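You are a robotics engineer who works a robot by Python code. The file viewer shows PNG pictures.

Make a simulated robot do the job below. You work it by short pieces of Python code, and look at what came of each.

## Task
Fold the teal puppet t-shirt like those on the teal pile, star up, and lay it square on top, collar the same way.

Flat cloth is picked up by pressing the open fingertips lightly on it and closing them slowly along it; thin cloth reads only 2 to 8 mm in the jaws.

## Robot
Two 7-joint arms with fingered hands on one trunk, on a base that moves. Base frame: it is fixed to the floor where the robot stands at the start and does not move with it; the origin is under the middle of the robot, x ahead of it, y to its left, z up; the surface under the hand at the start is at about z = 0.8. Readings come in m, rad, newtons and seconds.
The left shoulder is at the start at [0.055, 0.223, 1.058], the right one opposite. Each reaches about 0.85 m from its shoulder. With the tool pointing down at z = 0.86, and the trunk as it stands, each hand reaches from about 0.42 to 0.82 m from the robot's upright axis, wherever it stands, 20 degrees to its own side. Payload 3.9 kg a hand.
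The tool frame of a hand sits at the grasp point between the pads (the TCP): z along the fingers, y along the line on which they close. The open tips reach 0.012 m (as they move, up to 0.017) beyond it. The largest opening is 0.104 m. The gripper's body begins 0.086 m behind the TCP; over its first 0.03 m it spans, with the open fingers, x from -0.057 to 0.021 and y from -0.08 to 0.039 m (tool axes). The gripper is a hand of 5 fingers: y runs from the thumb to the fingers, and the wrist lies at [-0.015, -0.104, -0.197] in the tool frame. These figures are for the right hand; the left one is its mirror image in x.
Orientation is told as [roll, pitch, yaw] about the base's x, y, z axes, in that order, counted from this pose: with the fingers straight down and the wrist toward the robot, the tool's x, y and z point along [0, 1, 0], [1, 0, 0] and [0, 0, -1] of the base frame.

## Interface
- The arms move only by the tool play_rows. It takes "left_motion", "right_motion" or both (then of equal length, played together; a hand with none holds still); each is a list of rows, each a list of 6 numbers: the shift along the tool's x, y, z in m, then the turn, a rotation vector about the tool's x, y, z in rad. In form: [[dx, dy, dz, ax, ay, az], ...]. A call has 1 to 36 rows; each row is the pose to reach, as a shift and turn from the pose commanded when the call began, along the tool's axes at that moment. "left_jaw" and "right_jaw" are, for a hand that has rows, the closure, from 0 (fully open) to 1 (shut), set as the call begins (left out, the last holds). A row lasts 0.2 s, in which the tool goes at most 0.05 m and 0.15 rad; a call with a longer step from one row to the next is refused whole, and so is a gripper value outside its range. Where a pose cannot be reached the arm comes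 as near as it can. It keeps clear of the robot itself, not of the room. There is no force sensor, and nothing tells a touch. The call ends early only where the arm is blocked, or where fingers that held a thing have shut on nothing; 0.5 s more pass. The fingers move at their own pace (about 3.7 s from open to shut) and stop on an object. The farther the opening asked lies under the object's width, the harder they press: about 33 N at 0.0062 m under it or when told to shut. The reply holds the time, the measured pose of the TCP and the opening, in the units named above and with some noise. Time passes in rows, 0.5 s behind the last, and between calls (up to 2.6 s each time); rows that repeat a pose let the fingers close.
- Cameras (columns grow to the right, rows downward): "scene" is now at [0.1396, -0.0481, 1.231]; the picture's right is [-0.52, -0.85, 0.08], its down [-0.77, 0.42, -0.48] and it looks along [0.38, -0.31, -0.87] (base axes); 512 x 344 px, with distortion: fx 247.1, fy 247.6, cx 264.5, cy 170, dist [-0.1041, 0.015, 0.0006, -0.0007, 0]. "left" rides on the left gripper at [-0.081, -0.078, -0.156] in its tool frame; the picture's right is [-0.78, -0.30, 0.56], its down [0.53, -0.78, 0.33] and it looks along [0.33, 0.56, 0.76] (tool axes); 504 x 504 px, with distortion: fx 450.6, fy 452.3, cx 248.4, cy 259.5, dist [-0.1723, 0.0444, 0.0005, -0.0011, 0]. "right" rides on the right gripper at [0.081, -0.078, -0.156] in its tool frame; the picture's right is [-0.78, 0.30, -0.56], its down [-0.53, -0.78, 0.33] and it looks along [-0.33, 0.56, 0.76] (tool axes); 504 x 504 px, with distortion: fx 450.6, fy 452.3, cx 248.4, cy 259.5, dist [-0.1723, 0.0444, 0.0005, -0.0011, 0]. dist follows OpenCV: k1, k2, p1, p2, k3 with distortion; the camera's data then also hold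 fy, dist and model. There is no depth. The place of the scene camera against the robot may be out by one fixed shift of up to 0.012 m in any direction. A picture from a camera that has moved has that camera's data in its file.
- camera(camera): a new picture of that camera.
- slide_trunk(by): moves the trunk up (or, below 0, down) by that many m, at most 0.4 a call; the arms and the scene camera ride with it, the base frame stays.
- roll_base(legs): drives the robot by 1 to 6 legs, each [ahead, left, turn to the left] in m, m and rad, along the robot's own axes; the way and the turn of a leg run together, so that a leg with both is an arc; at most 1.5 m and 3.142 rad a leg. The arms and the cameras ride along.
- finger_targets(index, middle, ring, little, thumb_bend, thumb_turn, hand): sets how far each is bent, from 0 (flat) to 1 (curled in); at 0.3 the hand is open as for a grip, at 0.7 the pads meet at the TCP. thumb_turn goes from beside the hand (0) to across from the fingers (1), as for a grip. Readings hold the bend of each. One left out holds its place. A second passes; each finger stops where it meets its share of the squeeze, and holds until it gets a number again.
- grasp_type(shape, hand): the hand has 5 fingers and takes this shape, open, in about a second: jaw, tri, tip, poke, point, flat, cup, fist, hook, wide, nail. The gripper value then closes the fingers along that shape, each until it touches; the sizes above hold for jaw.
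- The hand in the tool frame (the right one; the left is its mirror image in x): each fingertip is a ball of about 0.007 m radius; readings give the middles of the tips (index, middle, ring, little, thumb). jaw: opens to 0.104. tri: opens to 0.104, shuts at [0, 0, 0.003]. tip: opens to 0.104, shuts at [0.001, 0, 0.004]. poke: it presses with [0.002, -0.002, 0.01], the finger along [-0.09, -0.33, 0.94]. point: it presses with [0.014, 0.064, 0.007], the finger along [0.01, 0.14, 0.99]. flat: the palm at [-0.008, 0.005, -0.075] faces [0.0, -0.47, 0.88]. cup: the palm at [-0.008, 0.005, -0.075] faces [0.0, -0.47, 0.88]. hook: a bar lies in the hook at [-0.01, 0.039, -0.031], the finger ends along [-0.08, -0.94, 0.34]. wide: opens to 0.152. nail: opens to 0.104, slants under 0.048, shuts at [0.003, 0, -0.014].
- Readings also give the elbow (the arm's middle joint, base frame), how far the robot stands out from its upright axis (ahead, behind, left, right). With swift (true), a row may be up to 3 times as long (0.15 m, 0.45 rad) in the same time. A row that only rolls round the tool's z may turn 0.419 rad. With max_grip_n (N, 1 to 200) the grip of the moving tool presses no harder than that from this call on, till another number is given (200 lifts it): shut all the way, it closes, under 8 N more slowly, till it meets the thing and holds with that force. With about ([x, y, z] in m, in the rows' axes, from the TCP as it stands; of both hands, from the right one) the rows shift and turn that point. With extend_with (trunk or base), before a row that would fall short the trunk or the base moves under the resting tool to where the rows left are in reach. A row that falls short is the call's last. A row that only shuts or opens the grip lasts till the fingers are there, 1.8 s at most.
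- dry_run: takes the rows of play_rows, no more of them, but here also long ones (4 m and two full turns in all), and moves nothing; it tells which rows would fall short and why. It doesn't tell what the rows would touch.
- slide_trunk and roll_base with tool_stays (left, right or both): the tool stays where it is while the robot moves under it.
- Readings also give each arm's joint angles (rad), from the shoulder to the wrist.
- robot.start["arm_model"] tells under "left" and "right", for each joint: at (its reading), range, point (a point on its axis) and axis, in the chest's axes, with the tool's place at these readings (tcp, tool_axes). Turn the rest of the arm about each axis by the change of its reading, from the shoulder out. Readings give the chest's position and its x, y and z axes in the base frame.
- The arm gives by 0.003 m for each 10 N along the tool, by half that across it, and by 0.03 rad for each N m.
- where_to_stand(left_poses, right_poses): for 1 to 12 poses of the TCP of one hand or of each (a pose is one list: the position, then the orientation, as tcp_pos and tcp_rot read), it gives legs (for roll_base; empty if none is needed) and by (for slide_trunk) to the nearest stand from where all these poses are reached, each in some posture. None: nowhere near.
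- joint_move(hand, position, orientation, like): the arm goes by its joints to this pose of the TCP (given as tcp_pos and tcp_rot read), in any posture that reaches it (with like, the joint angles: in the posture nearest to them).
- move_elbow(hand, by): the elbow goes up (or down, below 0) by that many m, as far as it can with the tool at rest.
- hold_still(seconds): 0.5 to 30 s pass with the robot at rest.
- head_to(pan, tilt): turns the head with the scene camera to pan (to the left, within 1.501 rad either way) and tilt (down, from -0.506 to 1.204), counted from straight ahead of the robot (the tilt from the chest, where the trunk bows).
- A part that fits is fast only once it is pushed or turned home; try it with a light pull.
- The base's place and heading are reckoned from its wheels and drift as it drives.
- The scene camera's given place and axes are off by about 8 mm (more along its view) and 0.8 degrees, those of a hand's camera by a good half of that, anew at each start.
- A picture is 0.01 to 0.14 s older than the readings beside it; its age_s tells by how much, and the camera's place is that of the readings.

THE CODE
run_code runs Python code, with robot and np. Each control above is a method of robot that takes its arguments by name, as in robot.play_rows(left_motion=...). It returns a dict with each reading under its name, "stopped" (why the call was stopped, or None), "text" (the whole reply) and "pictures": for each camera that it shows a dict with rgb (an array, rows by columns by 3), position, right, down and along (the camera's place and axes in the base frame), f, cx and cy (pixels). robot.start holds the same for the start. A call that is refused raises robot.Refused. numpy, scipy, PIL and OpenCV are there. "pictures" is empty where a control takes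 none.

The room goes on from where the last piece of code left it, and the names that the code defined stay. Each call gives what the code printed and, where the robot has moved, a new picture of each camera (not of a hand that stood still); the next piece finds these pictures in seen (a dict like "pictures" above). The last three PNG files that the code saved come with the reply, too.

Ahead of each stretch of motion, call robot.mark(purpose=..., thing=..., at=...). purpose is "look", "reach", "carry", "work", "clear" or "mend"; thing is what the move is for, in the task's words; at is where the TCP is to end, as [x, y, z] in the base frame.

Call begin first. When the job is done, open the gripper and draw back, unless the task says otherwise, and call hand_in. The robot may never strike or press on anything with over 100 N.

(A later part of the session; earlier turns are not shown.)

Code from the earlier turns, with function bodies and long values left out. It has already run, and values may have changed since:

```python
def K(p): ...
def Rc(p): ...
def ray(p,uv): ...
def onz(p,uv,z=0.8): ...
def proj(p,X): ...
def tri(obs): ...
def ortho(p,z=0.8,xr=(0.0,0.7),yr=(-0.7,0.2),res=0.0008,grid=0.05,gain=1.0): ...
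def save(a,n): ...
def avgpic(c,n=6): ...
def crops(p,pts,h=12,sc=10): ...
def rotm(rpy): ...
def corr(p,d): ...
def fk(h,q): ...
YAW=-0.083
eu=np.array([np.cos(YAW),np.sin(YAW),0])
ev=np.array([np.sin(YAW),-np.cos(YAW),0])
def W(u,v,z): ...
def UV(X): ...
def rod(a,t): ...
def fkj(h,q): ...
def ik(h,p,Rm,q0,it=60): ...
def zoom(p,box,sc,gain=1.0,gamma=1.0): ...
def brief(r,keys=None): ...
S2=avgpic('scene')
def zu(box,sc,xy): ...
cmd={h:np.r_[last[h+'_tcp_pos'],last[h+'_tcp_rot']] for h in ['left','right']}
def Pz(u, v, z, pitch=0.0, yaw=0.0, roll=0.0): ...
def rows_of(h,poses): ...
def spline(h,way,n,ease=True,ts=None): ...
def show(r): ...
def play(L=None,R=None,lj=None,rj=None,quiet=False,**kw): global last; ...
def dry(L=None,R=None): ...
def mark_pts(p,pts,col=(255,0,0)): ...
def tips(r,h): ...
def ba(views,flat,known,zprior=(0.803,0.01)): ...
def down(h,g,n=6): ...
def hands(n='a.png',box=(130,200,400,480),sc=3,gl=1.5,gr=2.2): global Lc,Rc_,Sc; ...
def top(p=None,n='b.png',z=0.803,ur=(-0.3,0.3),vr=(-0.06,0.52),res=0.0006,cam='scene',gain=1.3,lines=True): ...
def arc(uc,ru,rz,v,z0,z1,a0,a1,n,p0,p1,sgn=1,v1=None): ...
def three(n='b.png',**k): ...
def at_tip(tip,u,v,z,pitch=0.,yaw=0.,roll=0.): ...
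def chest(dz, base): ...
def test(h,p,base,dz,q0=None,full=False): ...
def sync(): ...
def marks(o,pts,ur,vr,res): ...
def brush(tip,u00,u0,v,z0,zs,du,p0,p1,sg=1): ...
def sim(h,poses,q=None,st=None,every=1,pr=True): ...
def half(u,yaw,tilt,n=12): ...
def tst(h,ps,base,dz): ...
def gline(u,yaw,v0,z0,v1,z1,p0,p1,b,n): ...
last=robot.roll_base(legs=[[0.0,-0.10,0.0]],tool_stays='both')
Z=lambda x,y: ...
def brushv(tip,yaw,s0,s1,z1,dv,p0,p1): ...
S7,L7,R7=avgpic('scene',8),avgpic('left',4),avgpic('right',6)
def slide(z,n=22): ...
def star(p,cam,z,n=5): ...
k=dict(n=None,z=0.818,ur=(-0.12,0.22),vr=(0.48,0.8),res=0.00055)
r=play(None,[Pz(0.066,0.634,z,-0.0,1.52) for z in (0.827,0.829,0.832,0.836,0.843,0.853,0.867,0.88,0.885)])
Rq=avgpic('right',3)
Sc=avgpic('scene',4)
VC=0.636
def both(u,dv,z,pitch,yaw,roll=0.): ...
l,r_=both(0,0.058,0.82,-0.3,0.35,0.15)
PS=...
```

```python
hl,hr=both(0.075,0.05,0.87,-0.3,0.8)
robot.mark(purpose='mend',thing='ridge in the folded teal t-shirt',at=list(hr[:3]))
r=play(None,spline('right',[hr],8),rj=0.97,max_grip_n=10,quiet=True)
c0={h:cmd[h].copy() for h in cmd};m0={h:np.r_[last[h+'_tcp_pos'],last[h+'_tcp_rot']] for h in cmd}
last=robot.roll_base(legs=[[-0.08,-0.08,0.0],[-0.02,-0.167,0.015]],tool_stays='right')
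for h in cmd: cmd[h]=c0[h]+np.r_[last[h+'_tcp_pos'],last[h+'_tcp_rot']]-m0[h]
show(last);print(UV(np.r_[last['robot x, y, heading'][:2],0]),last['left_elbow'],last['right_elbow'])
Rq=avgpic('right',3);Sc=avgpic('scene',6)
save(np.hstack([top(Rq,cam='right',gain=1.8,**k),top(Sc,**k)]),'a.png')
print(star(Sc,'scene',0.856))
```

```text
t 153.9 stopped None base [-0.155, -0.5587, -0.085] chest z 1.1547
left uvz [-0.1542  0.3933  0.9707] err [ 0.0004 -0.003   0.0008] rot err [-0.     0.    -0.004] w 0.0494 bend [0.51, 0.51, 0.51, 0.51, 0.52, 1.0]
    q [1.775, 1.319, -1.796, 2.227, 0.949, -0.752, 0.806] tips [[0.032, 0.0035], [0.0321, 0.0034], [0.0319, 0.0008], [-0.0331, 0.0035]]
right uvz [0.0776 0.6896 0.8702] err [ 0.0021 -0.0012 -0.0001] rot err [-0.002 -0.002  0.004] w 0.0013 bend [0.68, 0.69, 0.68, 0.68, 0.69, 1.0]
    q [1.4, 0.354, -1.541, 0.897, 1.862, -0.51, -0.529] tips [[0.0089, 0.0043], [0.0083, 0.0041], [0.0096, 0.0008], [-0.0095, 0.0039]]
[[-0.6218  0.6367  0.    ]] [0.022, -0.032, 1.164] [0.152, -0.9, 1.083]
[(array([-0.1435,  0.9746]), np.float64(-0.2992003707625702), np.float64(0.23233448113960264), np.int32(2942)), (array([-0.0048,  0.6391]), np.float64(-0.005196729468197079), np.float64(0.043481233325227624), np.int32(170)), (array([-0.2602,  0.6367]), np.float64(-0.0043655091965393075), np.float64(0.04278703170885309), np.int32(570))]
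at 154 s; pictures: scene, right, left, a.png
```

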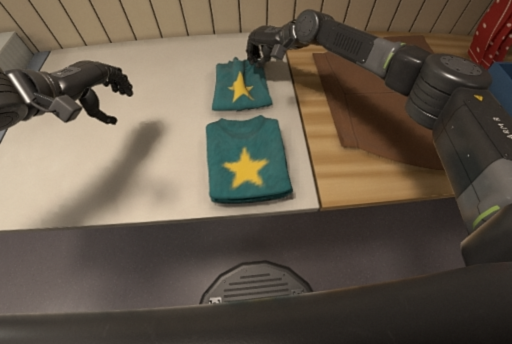

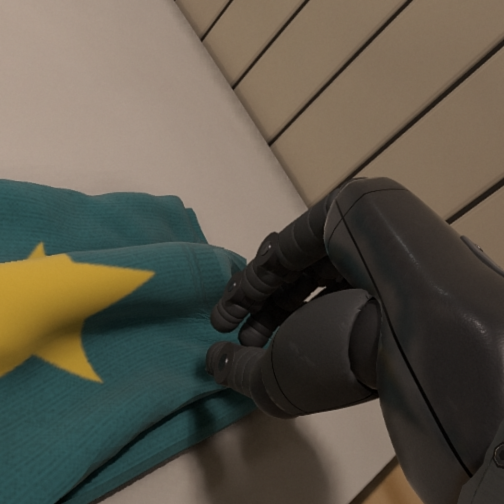

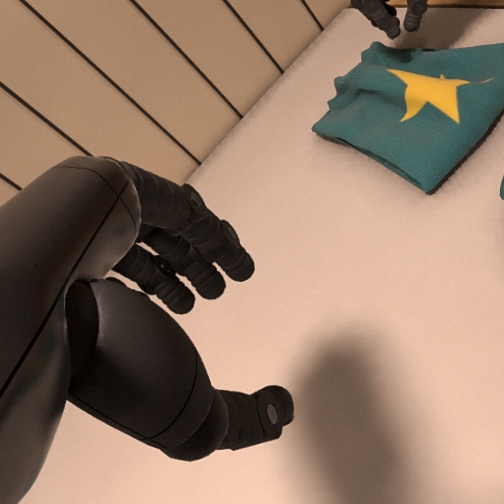

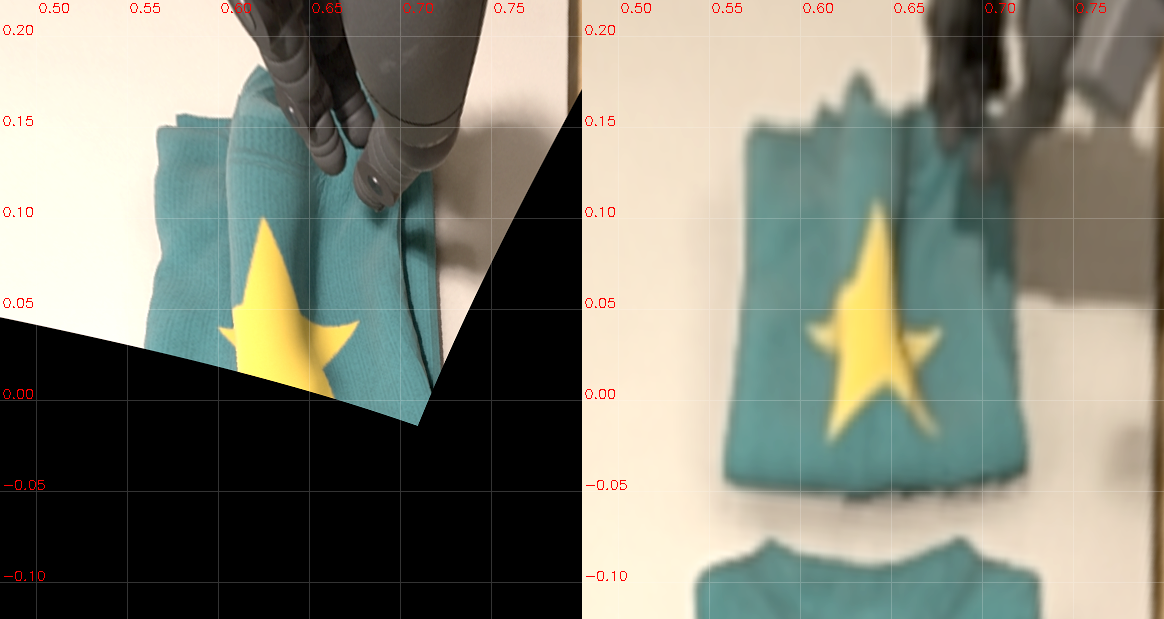

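```python
tp=[0,-0.0095,0.0039]
gl=at_tip(tp,0.088,0.582,0.8180,-0.25,-0.8);gr=at_tip(tp,0.088,0.682,0.8180,-0.25,0.8)
up=np.array([0,0,1,0,0,0.])
Lw=spline('left',[at_tip(tp,0.02,0.52,0.92,-0.25,-0.65),gl+0.025*up,gl],18,ts=[0,0.52,0.82,1]);Rw=spline('right',[gr+0.04*up,gr+0.022*up,gr],18,ts=[0,0.5,0.82,1])
dry(Lw,Rw)
robot.mark(purpose='mend',thing='ridge in the folded teal t-shirt',at=list(gl[:3]))
r=play(Lw,Rw,lj=0.97,max_grip_n=10)
print(UV(tips(r,'left')),UV(tips(r,'right')))
```

```text
every row is in reach
left fingertips at the last pose, as now bent (base frame): [[0.577, -0.602, 0.829], [0.591, -0.591, 0.829], [0.602, -0.58, 0.833], [0.615, -0.57, 0.845], [0.542, -0.549, 0.814]]
right fingertips at the last pose, as now bent (base frame): [[0.56, -0.648, 0.823], [0.57, -0.662, 0.822], [0.581, -0.674, 0.827], [0.591, -0.687, 0.839], [0.551, -0.665, 0.819]]
t 158.6 stopped None base [-0.155, -0.5586, -0.085] chest z 1.1567
left uvz [0.0944 0.5914 0.8252] err [ 0.0003 -0.0035  0.0011] rot err [-0.002 -0.001 -0.002] w 0.0034 bend [0.69, 0.69, 0.69, 0.69, 0.69, 1.0]
    q [1.312, 0.182, -1.422, 0.59, 1.89, -0.579, -0.735] tips [[0.0092, 0.0037], [0.0097, 0.004], [0.0093, 0.0], [-0.009, 0.0032]]
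right uvz [0.0959 0.679  0.8246] err [ 0.0019 -0.0031  0.0005] rot err [ 0.002 -0.005 -0.   ] w 0.002 bend [0.68, 0.69, 0.68, 0.68, 0.69, 1.0]
    q [1.314, 0.157, -1.412, 0.541, 1.929, -0.595, -0.794] tips [[0.0089, 0.0043], [0.0083, 0.0041], [0.0096, 0.0008], [-0.0095, 0.0039]]
[[0.0972 0.6024 0.8239]
 [0.1097 0.591  0.8237]
 [0.1205 0.5786 0.8275]
 [0.1302 0.5667 0.839 ]
 [0.0883 0.5862 0.8199]] [[0.0983 0.6678 0.8227]
 [0.1099 0.6799 0.8227]
 [0.1223 0.6913 0.8262]
 [0.1328 0.7036 0.8393]
 [0.0898 0.6845 0.8184]]
at 159 s; pictures: scene, right, left
```

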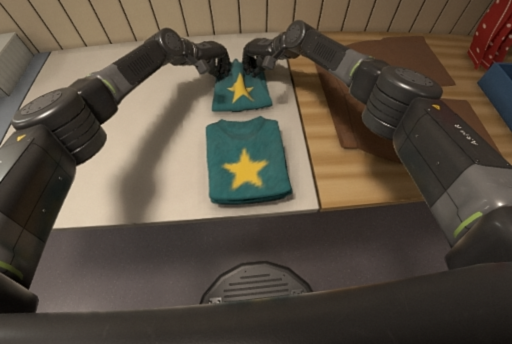

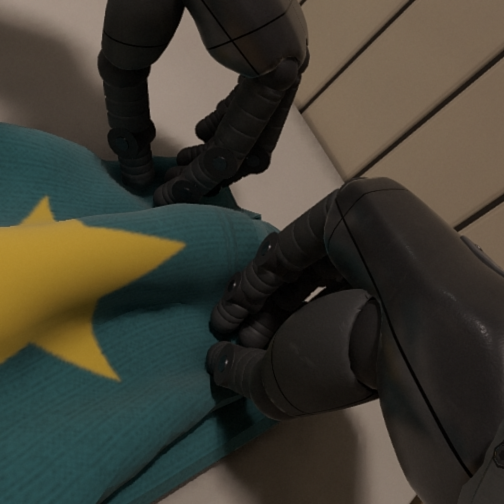

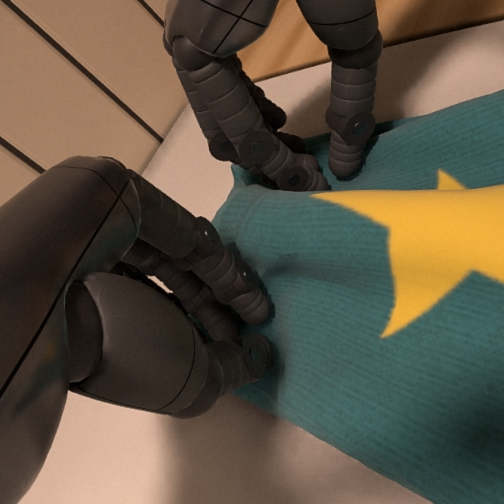

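```python
def pull(g,sg,dz):
    out=[g+np.r_[sg*ev*0.018*f+[0,0,-dz],0,0,0] for f in (0,0.12,0.35,0.6,0.85,1)]
    return out+[out[-1]+z*up for z in (0.004,0.015,0.032,0.045)]
r=play(pull(cmd['left'],-1,0.0008),pull(cmd['right'],1,0.0012))
Lc=avgpic('left',3);Rq=avgpic('right',3);Sc=avgpic('scene',6)
k=dict(n=None,z=0.82,ur=(-0.1,0.2),vr=(0.5,0.78),res=0.00055)
save(np.hstack([top(Lc,cam='left',**k),top(Rq,cam='right',gain=1.8,**k),top(Sc,**k)]),'a.png')
```

```text
t 161.1 stopped None base [-0.155, -0.5586, -0.085] chest z 1.1544
left uvz [0.0935 0.5731 0.8688] err [-0.0005 -0.0032  0.0005] rot err [ 0.    -0.001 -0.002] w 0.0029 bend [0.68, 0.69, 0.69, 0.69, 0.69, 1.0]
    q [1.408, 0.29, -1.51, 0.752, 1.894, -0.597, -0.604] tips [[0.0092, 0.0037], [0.008, 0.0034], [0.0093, 0.0], [-0.01, 0.0026]]
right uvz [0.0951 0.6959 0.8682] err [ 0.0012 -0.0019  0.0003] rot err [ 0.002 -0.003 -0.   ] w 0.001 bend [0.68, 0.69, 0.68, 0.68, 0.7, 1.0]
    q [1.405, 0.267, -1.494, 0.71, 1.918, -0.613, -0.651] tips [[0.0089, 0.0043], [0.0083, 0.0041], [0.0096, 0.0008], [-0.0095, 0.0039]]
at 161 s; pictures: scene, right, left, a.png
```

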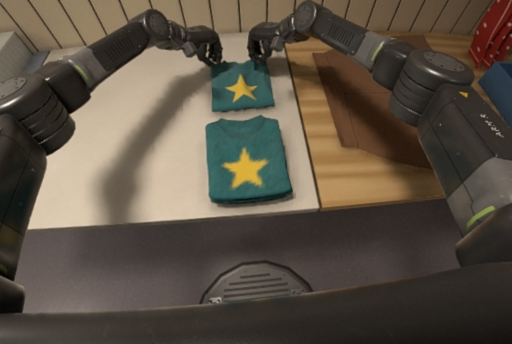

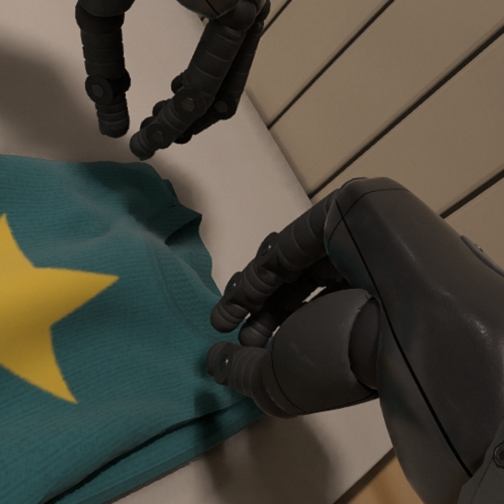

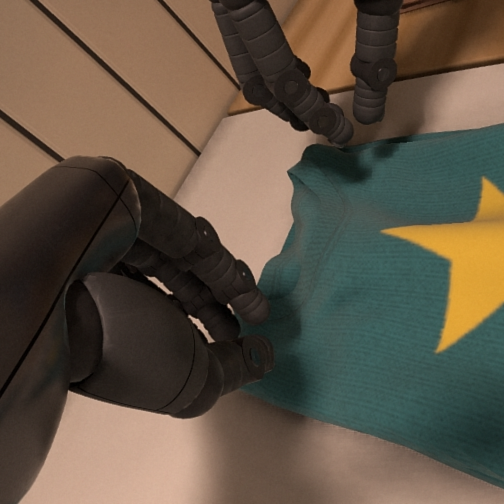

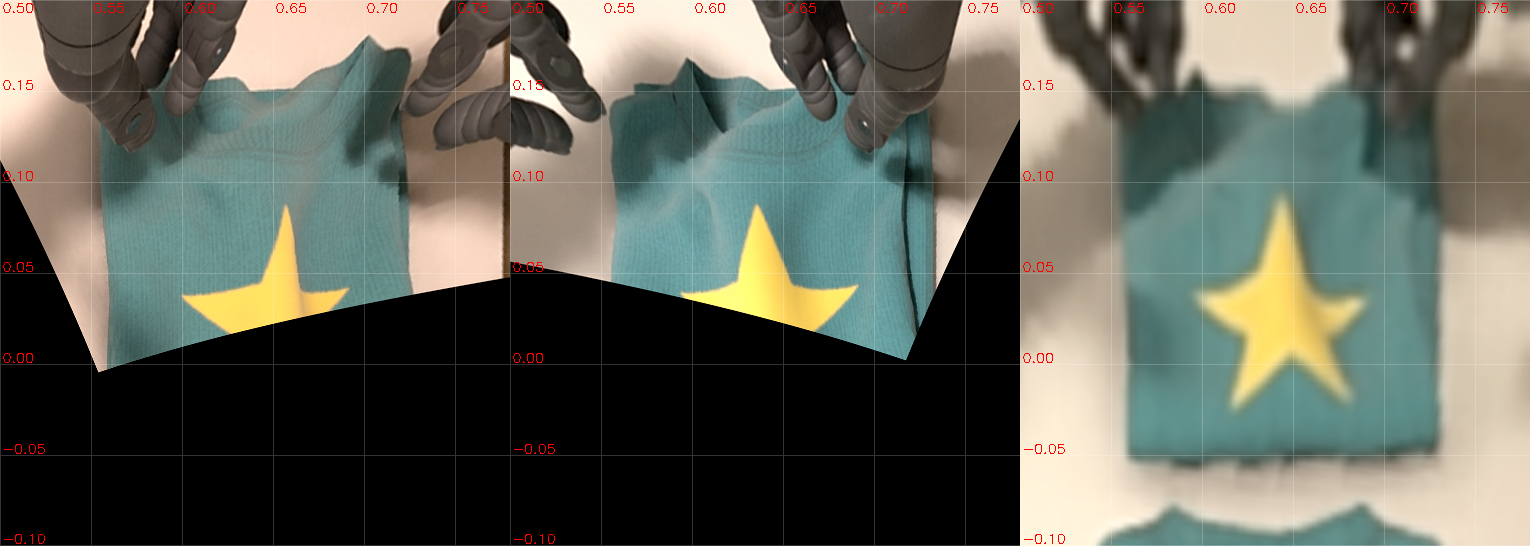

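```python
def two(tip,u,vc,dv,z,pitch,yaw=0.35,roll=0.15):
    return at_tip(tip,u,vc-dv,z,pitch,-yaw,-roll),at_tip(tip,u,vc+dv,z,pitch,yaw,roll)
th=[0,-0.028,0.003]
OFF={'left':np.r_[-0.0035*ev,0,0,0],'right':np.r_[-0.002*ev-0.0012*eu,0,0,0]}
hl,hr=two(th,-0.045,0.644,0.066,0.848,-0.29);hl+=OFF['left'];hr+=OFF['right']
Lw=spline('left',[hl],11);Rw=spline('right',[hr],11);dry(Lw,Rw)
robot.mark(purpose='reach',thing='folded end of the teal t-shirt',at=list(hr[:3]))
r=play(Lw,Rw,lj=0.6,rj=0.6)
print(UV(tips(r,'left')),UV(tips(r,'right')),r['left_elbow'],r['right_elbow'])
Lc=avgpic('left',3);Rq=avgpic('right',3);Sc=avgpic('scene',6)
kk=dict(ur=(-0.12,0.18),vr=(0.5,0.78),res=0.0005)
tt=np.r_[tips(r,'left'),tips(r,'right')]
save(np.hstack([marks(top(Lc,None,z=0.812,cam='left',**kk),tt,**kk),marks(top(Rq,None,z=0.812,cam='right',gain=1.8,**kk),tt,**kk)]),'a.png')
```

```text
every row is in reach
left fingertips at the last pose, as now bent (base frame): [[0.454, -0.568, 0.859], [0.461, -0.553, 0.856], [0.469, -0.538, 0.858], [0.475, -0.522, 0.868], [0.44, -0.555, 0.854]]
right fingertips at the last pose, as now bent (base frame): [[0.447, -0.665, 0.858], [0.451, -0.681, 0.856], [0.456, -0.697, 0.857], [0.46, -0.714, 0.867], [0.432, -0.675, 0.853]]
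t 163.9 stopped None base [-0.155, -0.5586, -0.085] chest z 1.1553
left uvz [-0.0204  0.5856  0.8598] err [-0.0002 -0.0026  0.001 ] rot err [ 0.     0.    -0.007] w 0.0407 bend [0.54, 0.54, 0.54, 0.54, 0.55, 1.0]
    q [1.388, 0.593, -1.663, 1.607, 0.572, -0.639, 1.196] tips [[0.0284, 0.0035], [0.0278, 0.0039], [0.0279, -0.0002], [-0.0283, 0.003]]
right uvz [-0.02    0.7024  0.8588] err [ 0.0014 -0.003  -0.    ] rot err [-0.     0.     0.007] w 0.0393 bend [0.54, 0.54, 0.54, 0.54, 0.55, 1.0]
    q [1.363, 0.635, -1.63, 1.609, 0.614, -0.609, 1.117] tips [[0.0279, 0.0047], [0.0277, 0.0039], [0.0294, 0.0004], [-0.0293, 0.0026]]
[[ 0.0036  0.6012  0.8654]
 [ 0.0096  0.5857  0.8625]
 [ 0.0153  0.5697  0.864 ]
 [ 0.02    0.5536  0.8734]
 [-0.0451  0.5766  0.8488]] [[ 0.0036  0.6862  0.8632]
 [ 0.0098  0.702   0.8615]
 [ 0.0169  0.7171  0.8629]
 [ 0.0206  0.7344  0.8724]
 [-0.0456  0.7119  0.8479]] [0.182, -0.193, 1.085] [0.104, -0.98, 1.0809]
at 164 s; pictures: scene, right, left, a.png
```

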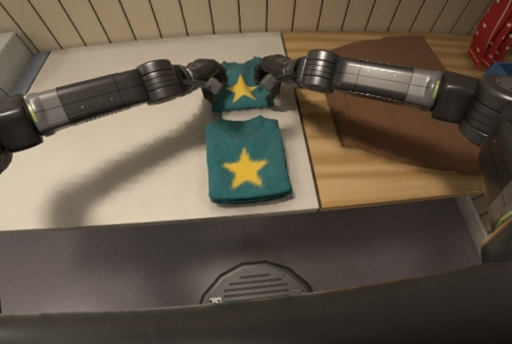

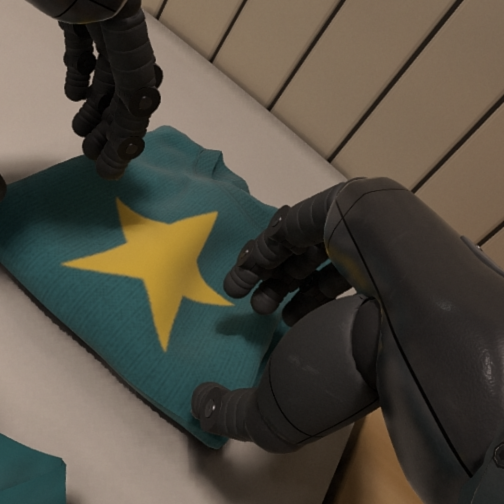

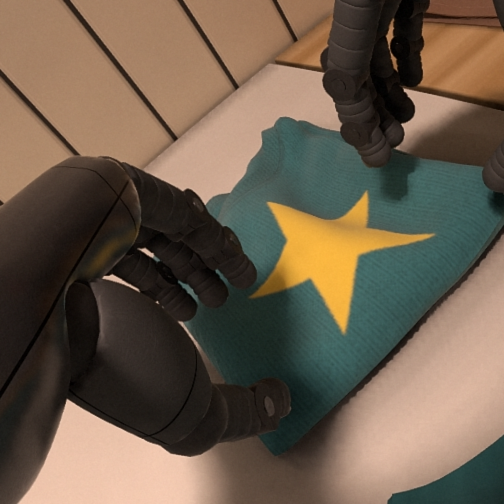

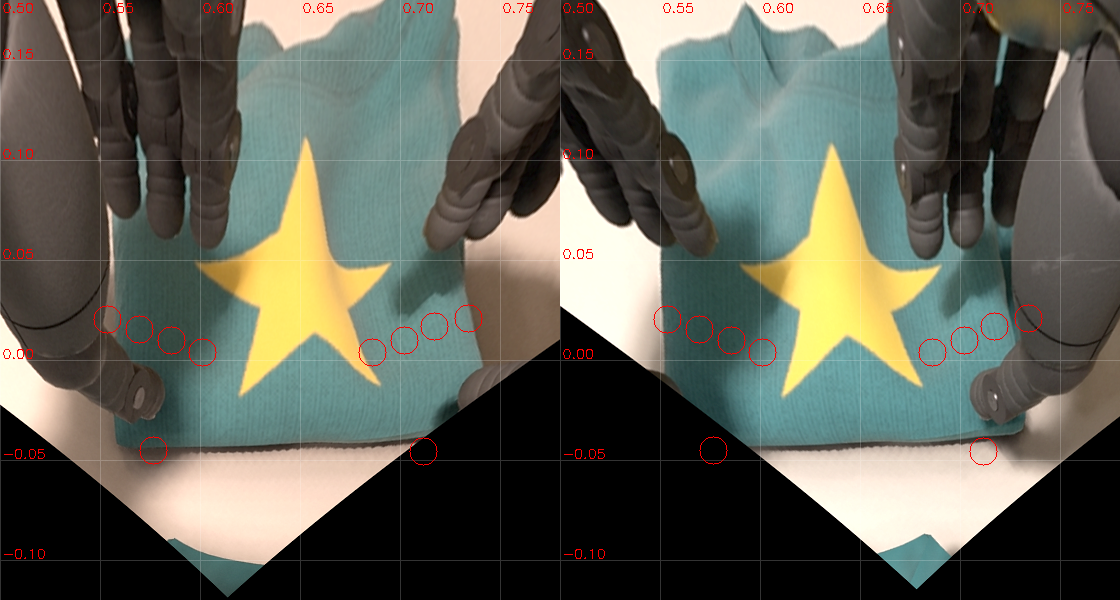

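```python
gl=two(th,-0.0495,0.644,0.066,0.8048,-0.29)[0]+OFF['left'];gr=two(th,-0.0445,0.644,0.066,0.8058,-0.29)[1]+OFF['right']
r=play(down('left',gl,6),down('right',gr,6))
print(UV(tips(r,'left')),UV(tips(r,'right')))
robot.mark(purpose='work',thing='pinch the folded end of the teal t-shirt',at=list(gr[:3]))
def cl(g,sg): return [g+np.r_[(sg*0.003*ev+[0,0,0.0035]+0.004*eu)*min(1,(i+1)/7),0,0,0] for i in range(9)]
r=play(cl(gl,-1),cl(gr,1),lj=1,rj=1,max_grip_n=10)
print(UV(tips(r,'left')),UV(tips(r,'right')))
hands()
```

```text
t 165.6 stopped None base [-0.155, -0.5586, -0.085] chest z 1.1545
left uvz [-0.0262  0.5863  0.8201] err [-0.0015 -0.0032  0.0045] rot err [ 0.002  0.    -0.009] w 0.0408 bend [0.54, 0.54, 0.54, 0.54, 0.54, 1.0]
    q [1.297, 0.574, -1.655, 1.56, 0.469, -0.6, 1.234] tips [[0.0284, 0.0035], [0.0278, 0.0039], [0.0279, -0.0002], [-0.028, 0.003]]
right uvz [-0.0199  0.7021  0.8204] err [ 0.0011 -0.0026  0.0038] rot err [-0.    -0.001  0.009] w 0.0401 bend [0.54, 0.54, 0.54, 0.54, 0.54, 1.0]
    q [1.293, 0.606, -1.641, 1.538, 0.527, -0.55, 1.154] tips [[0.0279, 0.0047], [0.0277, 0.0039], [0.0294, 0.0004], [-0.0282, 0.003]]
[[-0.0022  0.602   0.8257]
 [ 0.0039  0.5865  0.8228]
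 [ 0.0095  0.5704  0.8244]
 [ 0.0143  0.5544  0.8338]
 [-0.0502  0.5766  0.8091]] [[ 0.0037  0.6858  0.8249]
 [ 0.01    0.7016  0.8231]
 [ 0.0171  0.7168  0.8246]
 [ 0.0209  0.734   0.8341]
 [-0.0441  0.7119  0.8093]]
t 169.5 stopped None base [-0.155, -0.5586, -0.085] chest z 1.1544
left uvz [-0.0226  0.5843  0.8211] err [-0.002  -0.0041  0.002 ] rot err [-0.002 -0.003 -0.003] w 0.0 bend [0.68, 0.7, 0.71, 0.72, 0.68, 1.0]
    q [1.295, 0.578, -1.649, 1.555, 0.469, -0.597, 1.232] tips [[0.0041, 0.0043], [0.0063, 0.0047], [0.0013, 0.0013], [-0.0128, 0.0039]]
right uvz [-0.0164  0.7034  0.8219] err [ 0.0006 -0.0009  0.0018] rot err [ 0.002 -0.007  0.004] w 0.0 bend [0.67, 0.7, 0.71, 0.72, 0.7, 1.0]
    q [1.29, 0.609, -1.634, 1.534, 0.524, -0.546, 1.155] tips [[0.0058, 0.0051], [0.0054, 0.005], [0.0027, 0.0005], [-0.0138, 0.0039]]
[[-0.0206  0.5929  0.8192]
 [-0.0117  0.5774  0.8169]
 [-0.0109  0.5606  0.8164]
 [-0.0065  0.5427  0.8274]
 [-0.0337  0.582   0.8139]] [[-0.0123  0.695   0.8196]
 [-0.0066  0.7097  0.8173]
 [-0.0032  0.7279  0.8182]
 [-0.0024  0.7448  0.8275]
 [-0.0282  0.7065  0.8143]]
at 171 s; pictures: scene, right, left, a.png
```

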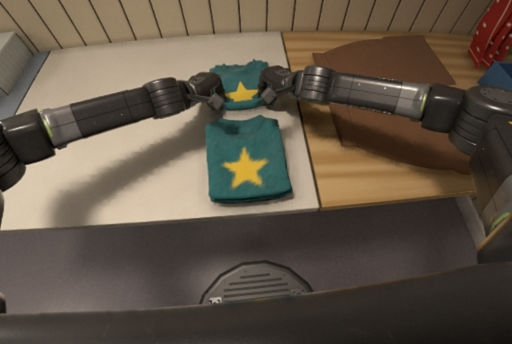

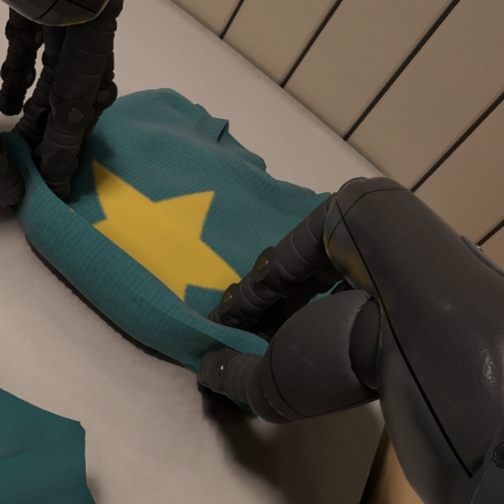

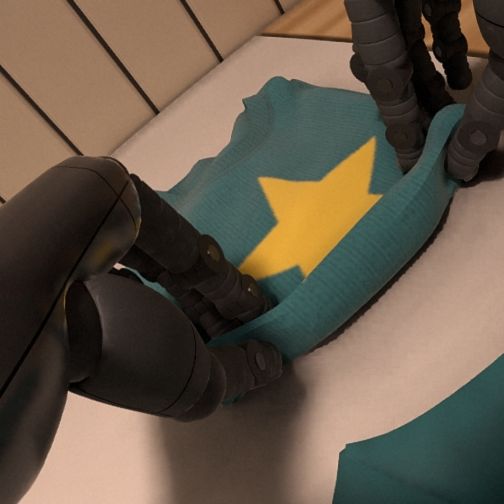

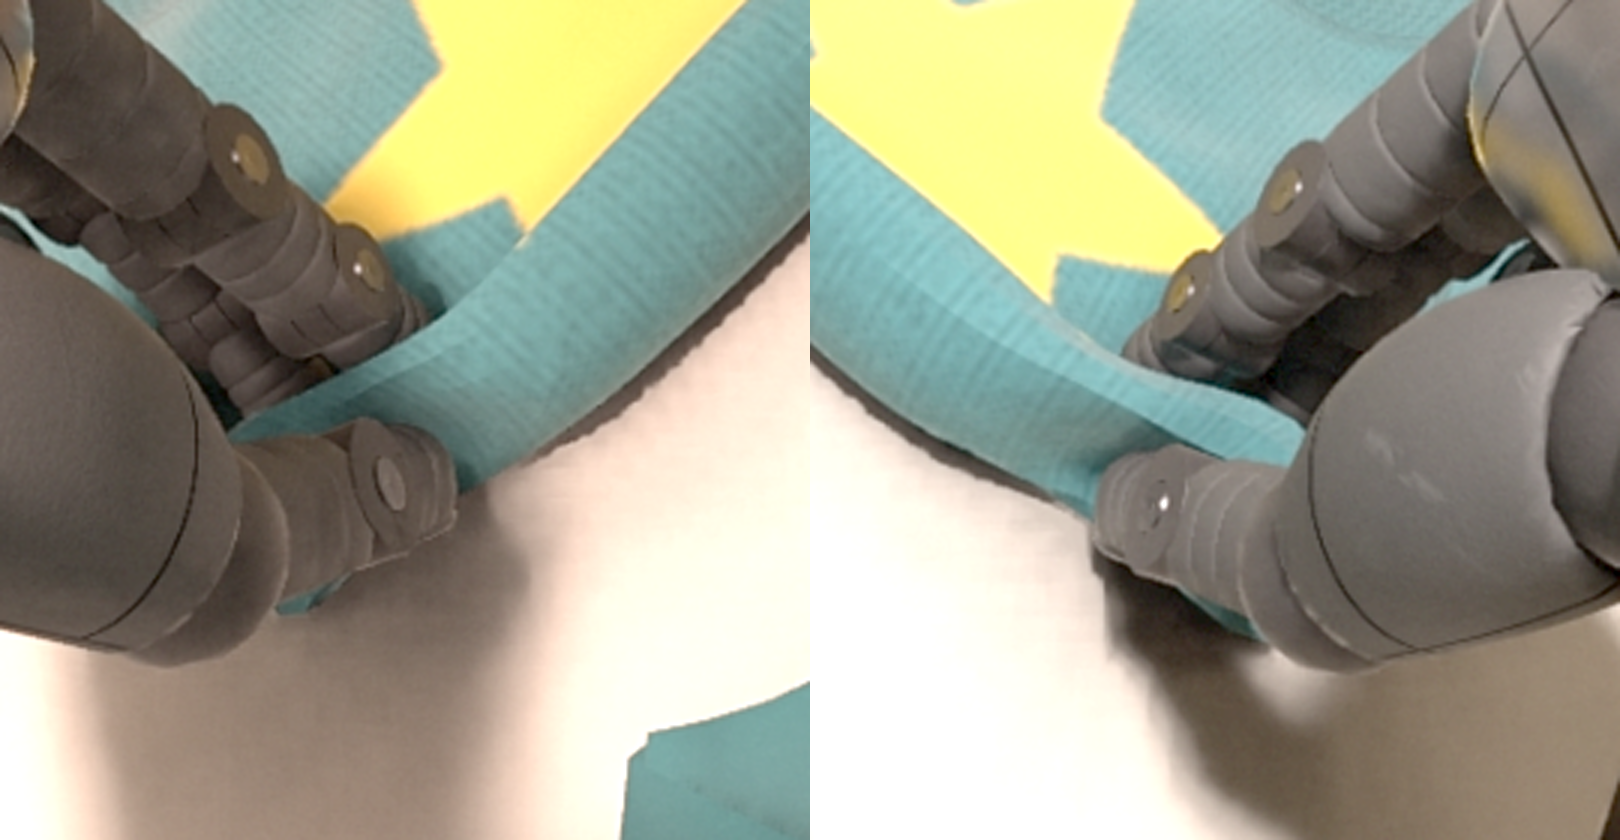

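```python
def hold(u,z,pitch,vc=0.6365,dv=0.0605,sk=0.002):
    return Pz(u-sk,vc-dv,z,pitch,-0.35,-0.15)+OFF['left'],Pz(u+sk,vc+dv,z,pitch,0.35,0.15)+OFF['right']
way=[hold(-0.03,0.85,-0.3,0.643,0.060,0.003),hold(-0.062,0.893,-0.35,0.640),hold(-0.13,0.915,-0.42)]
Lw=spline('left',[w[0] for w in way],11);Rw=spline('right',[w[1] for w in way],11);dry(Lw,Rw)
robot.mark(purpose='carry',thing='folded teal t-shirt onto the teal pile',at=list(W(-0.29,0.697,0.88)))
r=play(Lw,Rw)
hands();save(zoom(Sc,(160,30,340,220),5,1.5,0.7),'b.png');print(star(Sc,'scene',0.856))
```

```text
every row is in reach
left fingertips at the last pose, as now bent (base frame): [[0.341, -0.548, 0.914], [0.35, -0.532, 0.913], [0.352, -0.515, 0.911], [0.357, -0.498, 0.921], [0.328, -0.535, 0.907]]
right fingertips at the last pose, as now bent (base frame): [[0.338, -0.652, 0.913], [0.342, -0.668, 0.91], [0.343, -0.686, 0.911], [0.343, -0.704, 0.92], [0.321, -0.662, 0.905]]
t 173.3 stopped None base [-0.155, -0.5586, -0.085] chest z 1.1554
left uvz [-0.1323  0.5753  0.9161] err [-0.0005 -0.0028  0.0011] rot err [-0.002  0.003 -0.   ] w 0.0 bend [0.68, 0.7, 0.71, 0.72, 0.69, 1.0]
    q [1.304, 0.822, -1.569, 2.161, 0.264, -0.925, 1.417] tips [[0.0064, 0.005], [0.0062, 0.0051], [0.0007, 0.0004], [-0.0116, 0.0041]]
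right uvz [-0.128   0.6981  0.9146] err [ 0.001  -0.0032 -0.0004] rot err [-0.002  0.001  0.002] w 0.0 bend [0.67, 0.7, 0.72, 0.72, 0.69, 1.0]
    q [1.276, 0.833, -1.536, 2.142, 0.279, -0.895, 1.372] tips [[0.0058, 0.0051], [0.0061, 0.0049], [0.0014, -0.0001], [-0.0138, 0.0039]]
[(array([-0.1721,  0.8032]), np.float64(0.20872785518200804), np.float64(0.04354600407611418), np.int32(262)), (array([-0.2537,  0.8624]), np.float64(-0.3834624327423571), np.float64(0.05914976192426554), np.int32(423)), (array([-0.3008,  1.0301]), np.float64(-0.5281372910044417), np.float64(0.24000403140166235), np.int32(1026)), (array([-0.2602,  0.6365]), np.float64(0.005200364057162713), np.float64(0.043427920158898056), np.int32(574))]
at 180 s; pictures: scene, right, left, a.png, b.png
```

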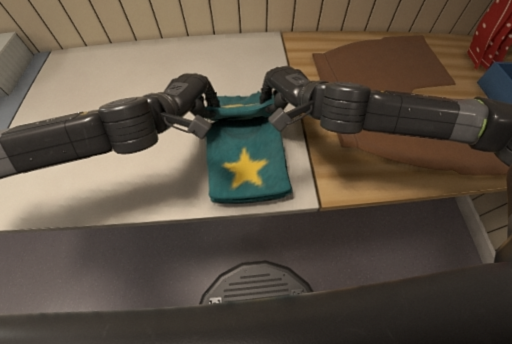

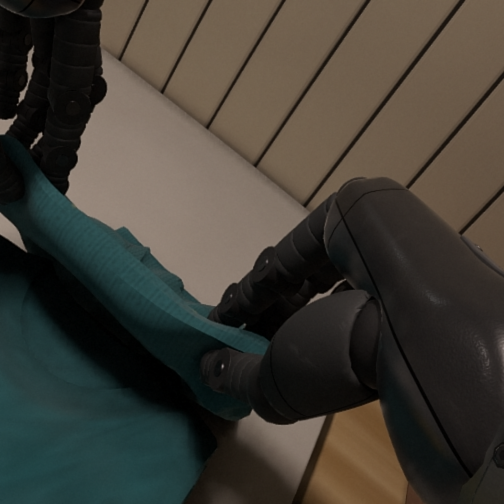

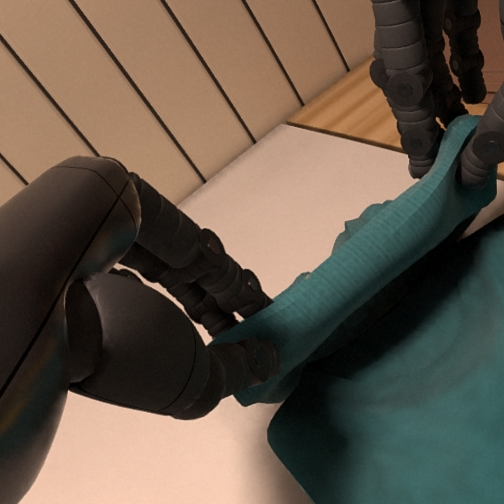

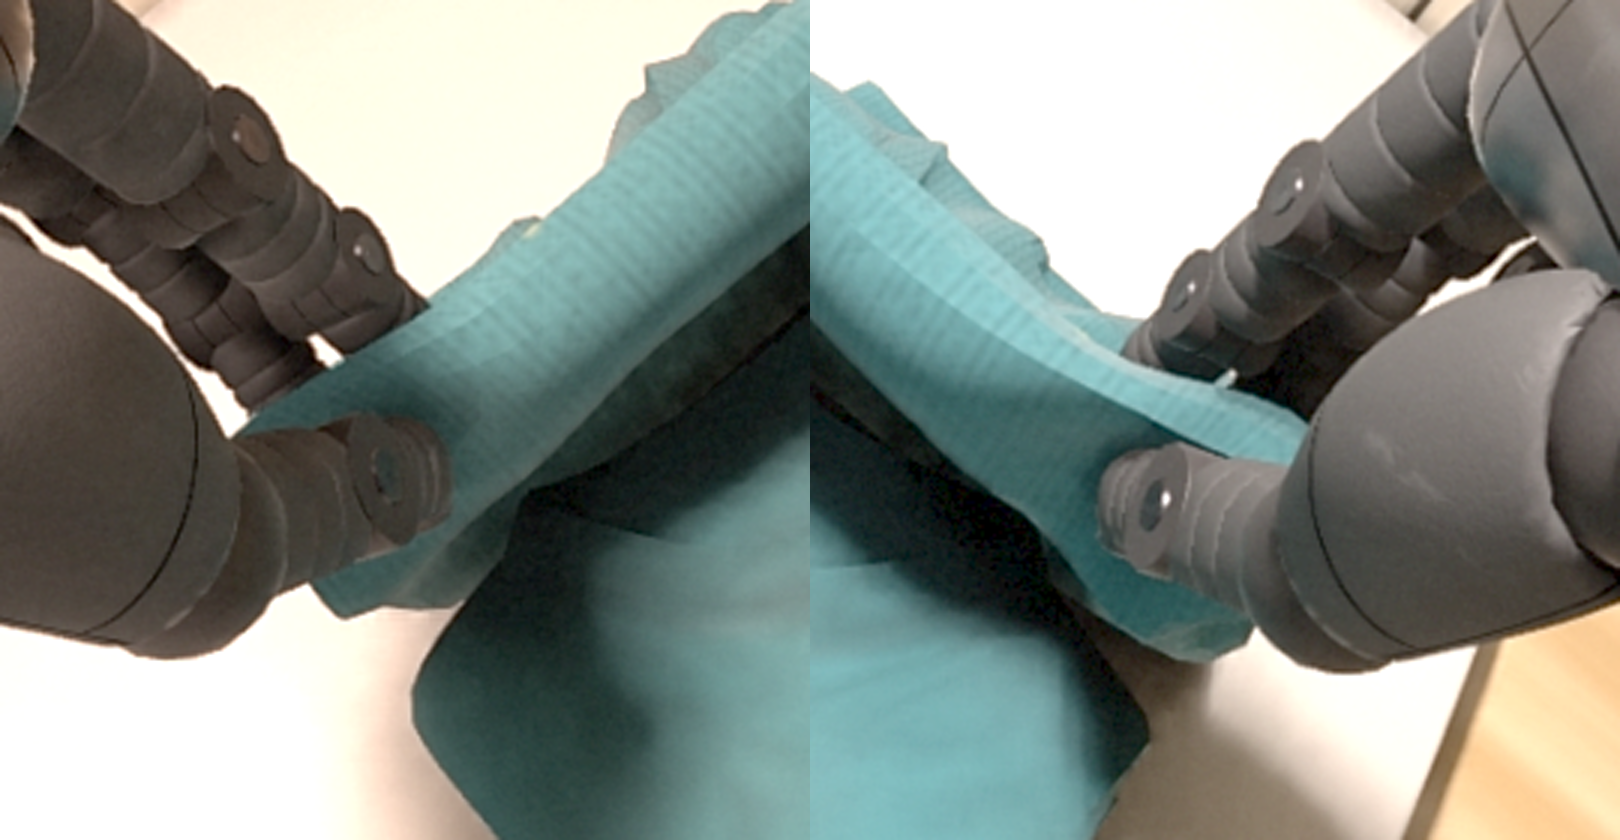

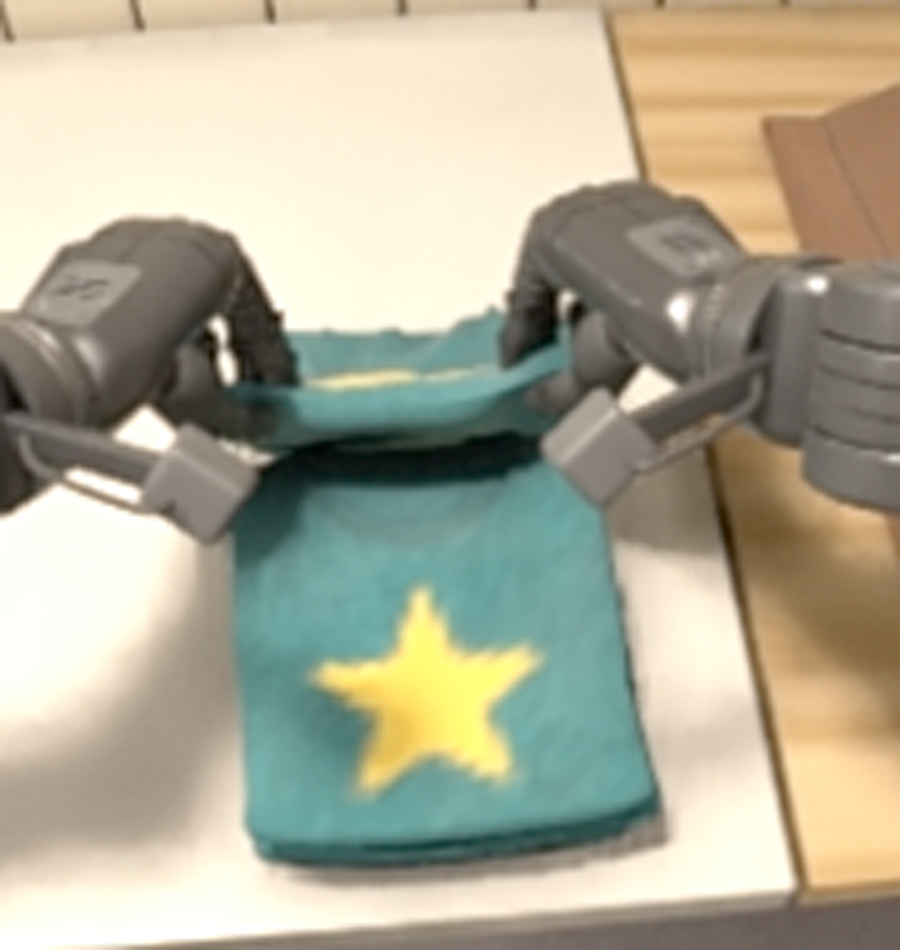

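```python
def roll(legs,**k):
    global last
    c0={h:cmd[h].copy() for h in cmd};m0={h:np.r_[last[h+'_tcp_pos'],last[h+'_tcp_rot']] for h in cmd}
    last=robot.roll_base(legs=legs,**k)
    for h in cmd: cmd[h]=c0[h]+np.r_[last[h+'_tcp_pos'],last[h+'_tcp_rot']]-m0[h]
    show(last)
roll([[-0.045,0,0]])
hands();save(zoom(Sc,(160,20,340,210),5,1.5,0.7),'b.png');print([x for x in star(Sc,'scene',0.856) if abs(x[0][1]-0.64)<0.05])
```

```text
t 181.3 stopped None base [-0.1953, -0.5517, -0.088] chest z 1.1554
left uvz [-0.178   0.5747  0.9163] err [-0.0005 -0.0028  0.0011] rot err [-0.002  0.003 -0.   ] w 0.0 bend [0.68, 0.7, 0.72, 0.72, 0.69, 1.0]
    q [1.302, 0.824, -1.569, 2.162, 0.26, -0.927, 1.419] tips [[0.0064, 0.005], [0.0062, 0.0051], [0.0007, 0.0004], [-0.0116, 0.0041]]
right uvz [-0.1732  0.6977  0.915 ] err [ 0.001  -0.0032 -0.0004] rot err [-0.002  0.001  0.002] w 0.0 bend [0.67, 0.7, 0.72, 0.72, 0.69, 1.0]
    q [1.278, 0.833, -1.536, 2.142, 0.281, -0.894, 1.37] tips [[0.0058, 0.0051], [0.0061, 0.0049], [0.0014, -0.0001], [-0.0138, 0.0039]]
[(array([-0.2683,  0.6365]), np.float64(0.007601054435813576), np.float64(0.04263100302162924), np.int32(503))]
at 182 s; pictures: scene, right, left, a.png, b.png
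```

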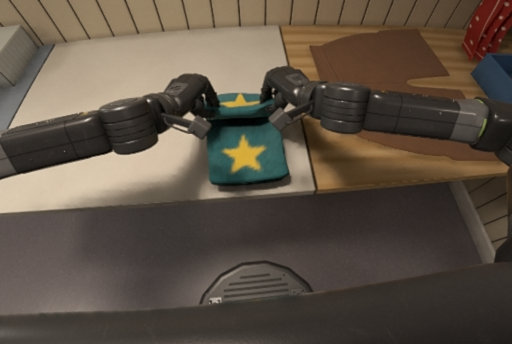

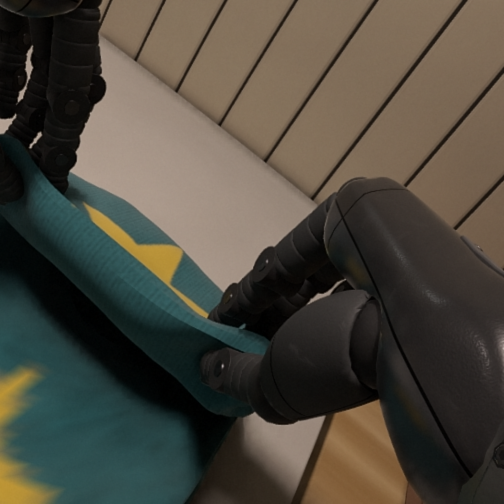

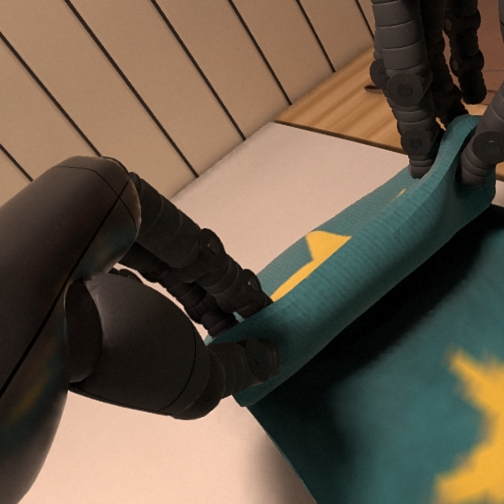

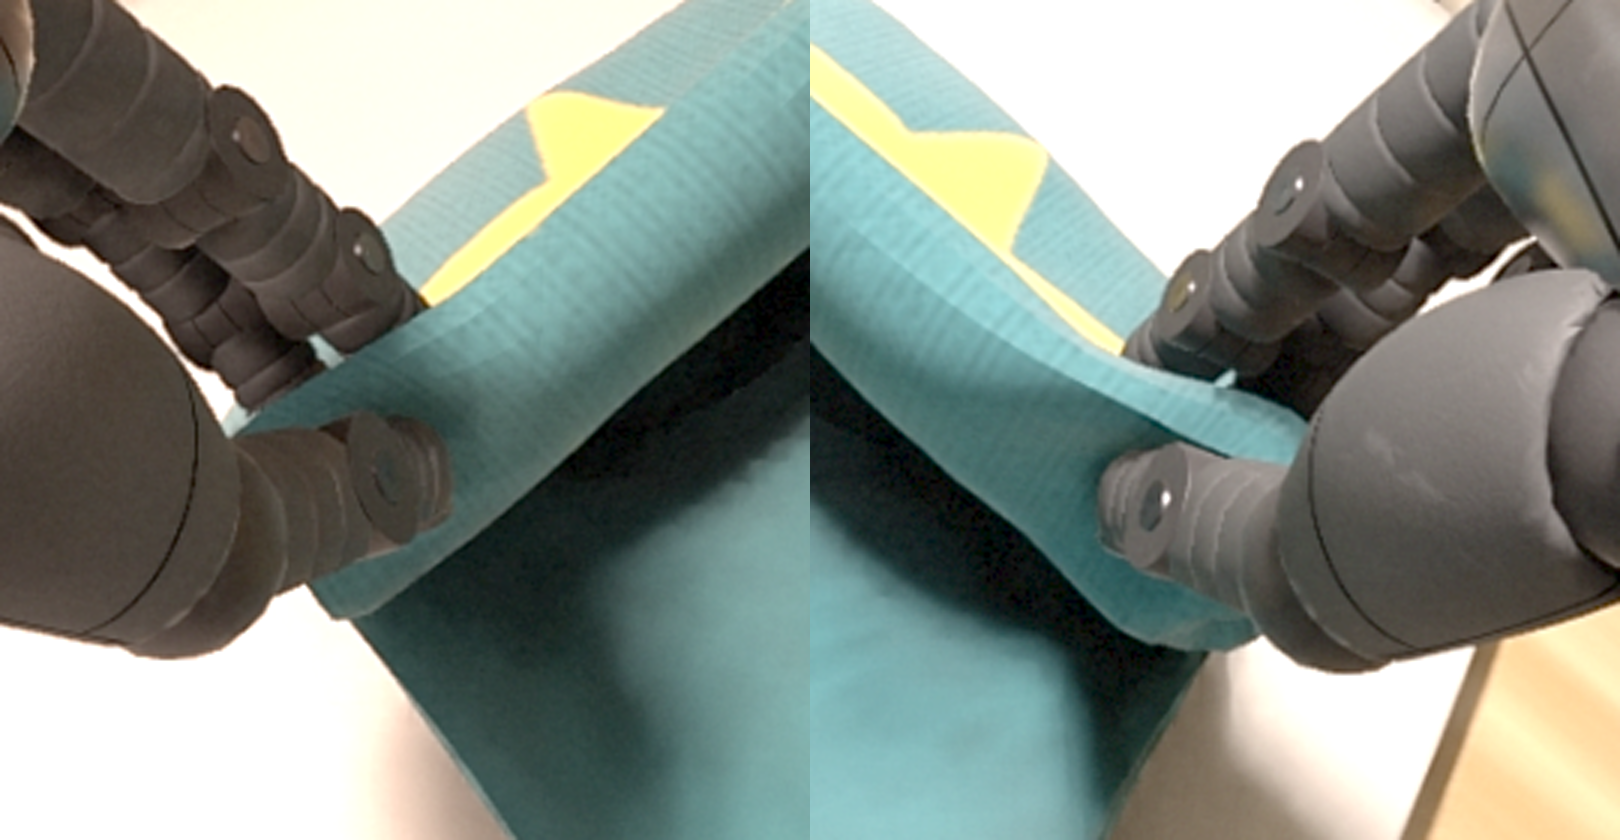

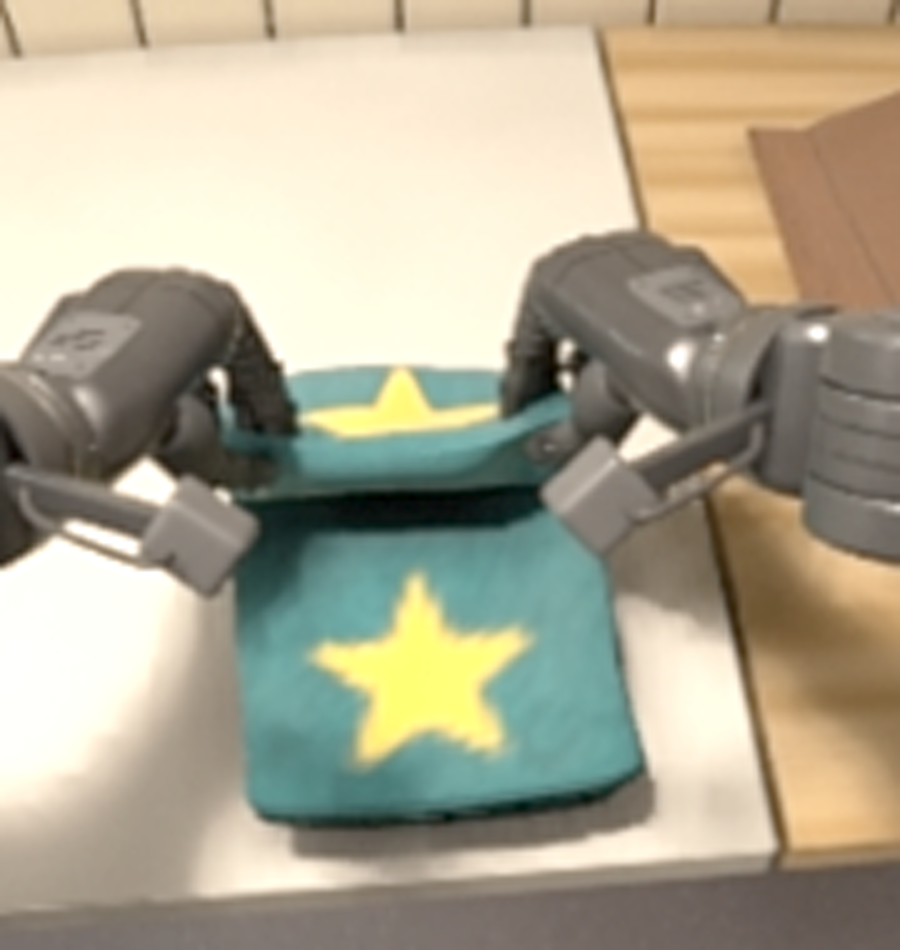

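```python
S9=Sc
kk=dict(n=None,ur=(-0.38,-0.15),vr=(0.5,0.82),res=0.0005,gain=1.3)
def edge(p):
    o=top(p,lines=False,z=0.799,**kk).astype(float).mean(2);out=[]
    for v in (0.53,0.6,0.7,0.75):
        c=o[:,int((v-0.5)/0.0005)-8:int((v-0.5)/0.0005)+8].mean(1);g=np.diff(c);i0=int((-0.15+0.33)/0.0005);i=i0+np.argmin(g[i0:]);out.append(round(-0.15-(i+.5)*0.0005,4))
    return out
print('S7',edge(S7),'now',edge(S9),'S2',edge(S2))
save(np.vstack([np.hstack([top(S7,z=0.799,**kk),top(S9,z=0.799,**kk)]),np.hstack([top(S7,z=0.856,**kk),top(S9,z=0.856,**kk)])]),'a.png')
```

```text
S7 [np.float64(-0.3408), np.float64(-0.3412), np.float64(-0.3428), np.float64(-0.3432)] now [np.float64(-0.3408), np.float64(-0.3428), np.float64(-0.3432), np.float64(-0.3432)] S2 [np.float64(-0.3412), np.float64(-0.3418), np.float64(-0.3458), np.float64(-0.3462)]
at 182 s; pictures: a.png
```

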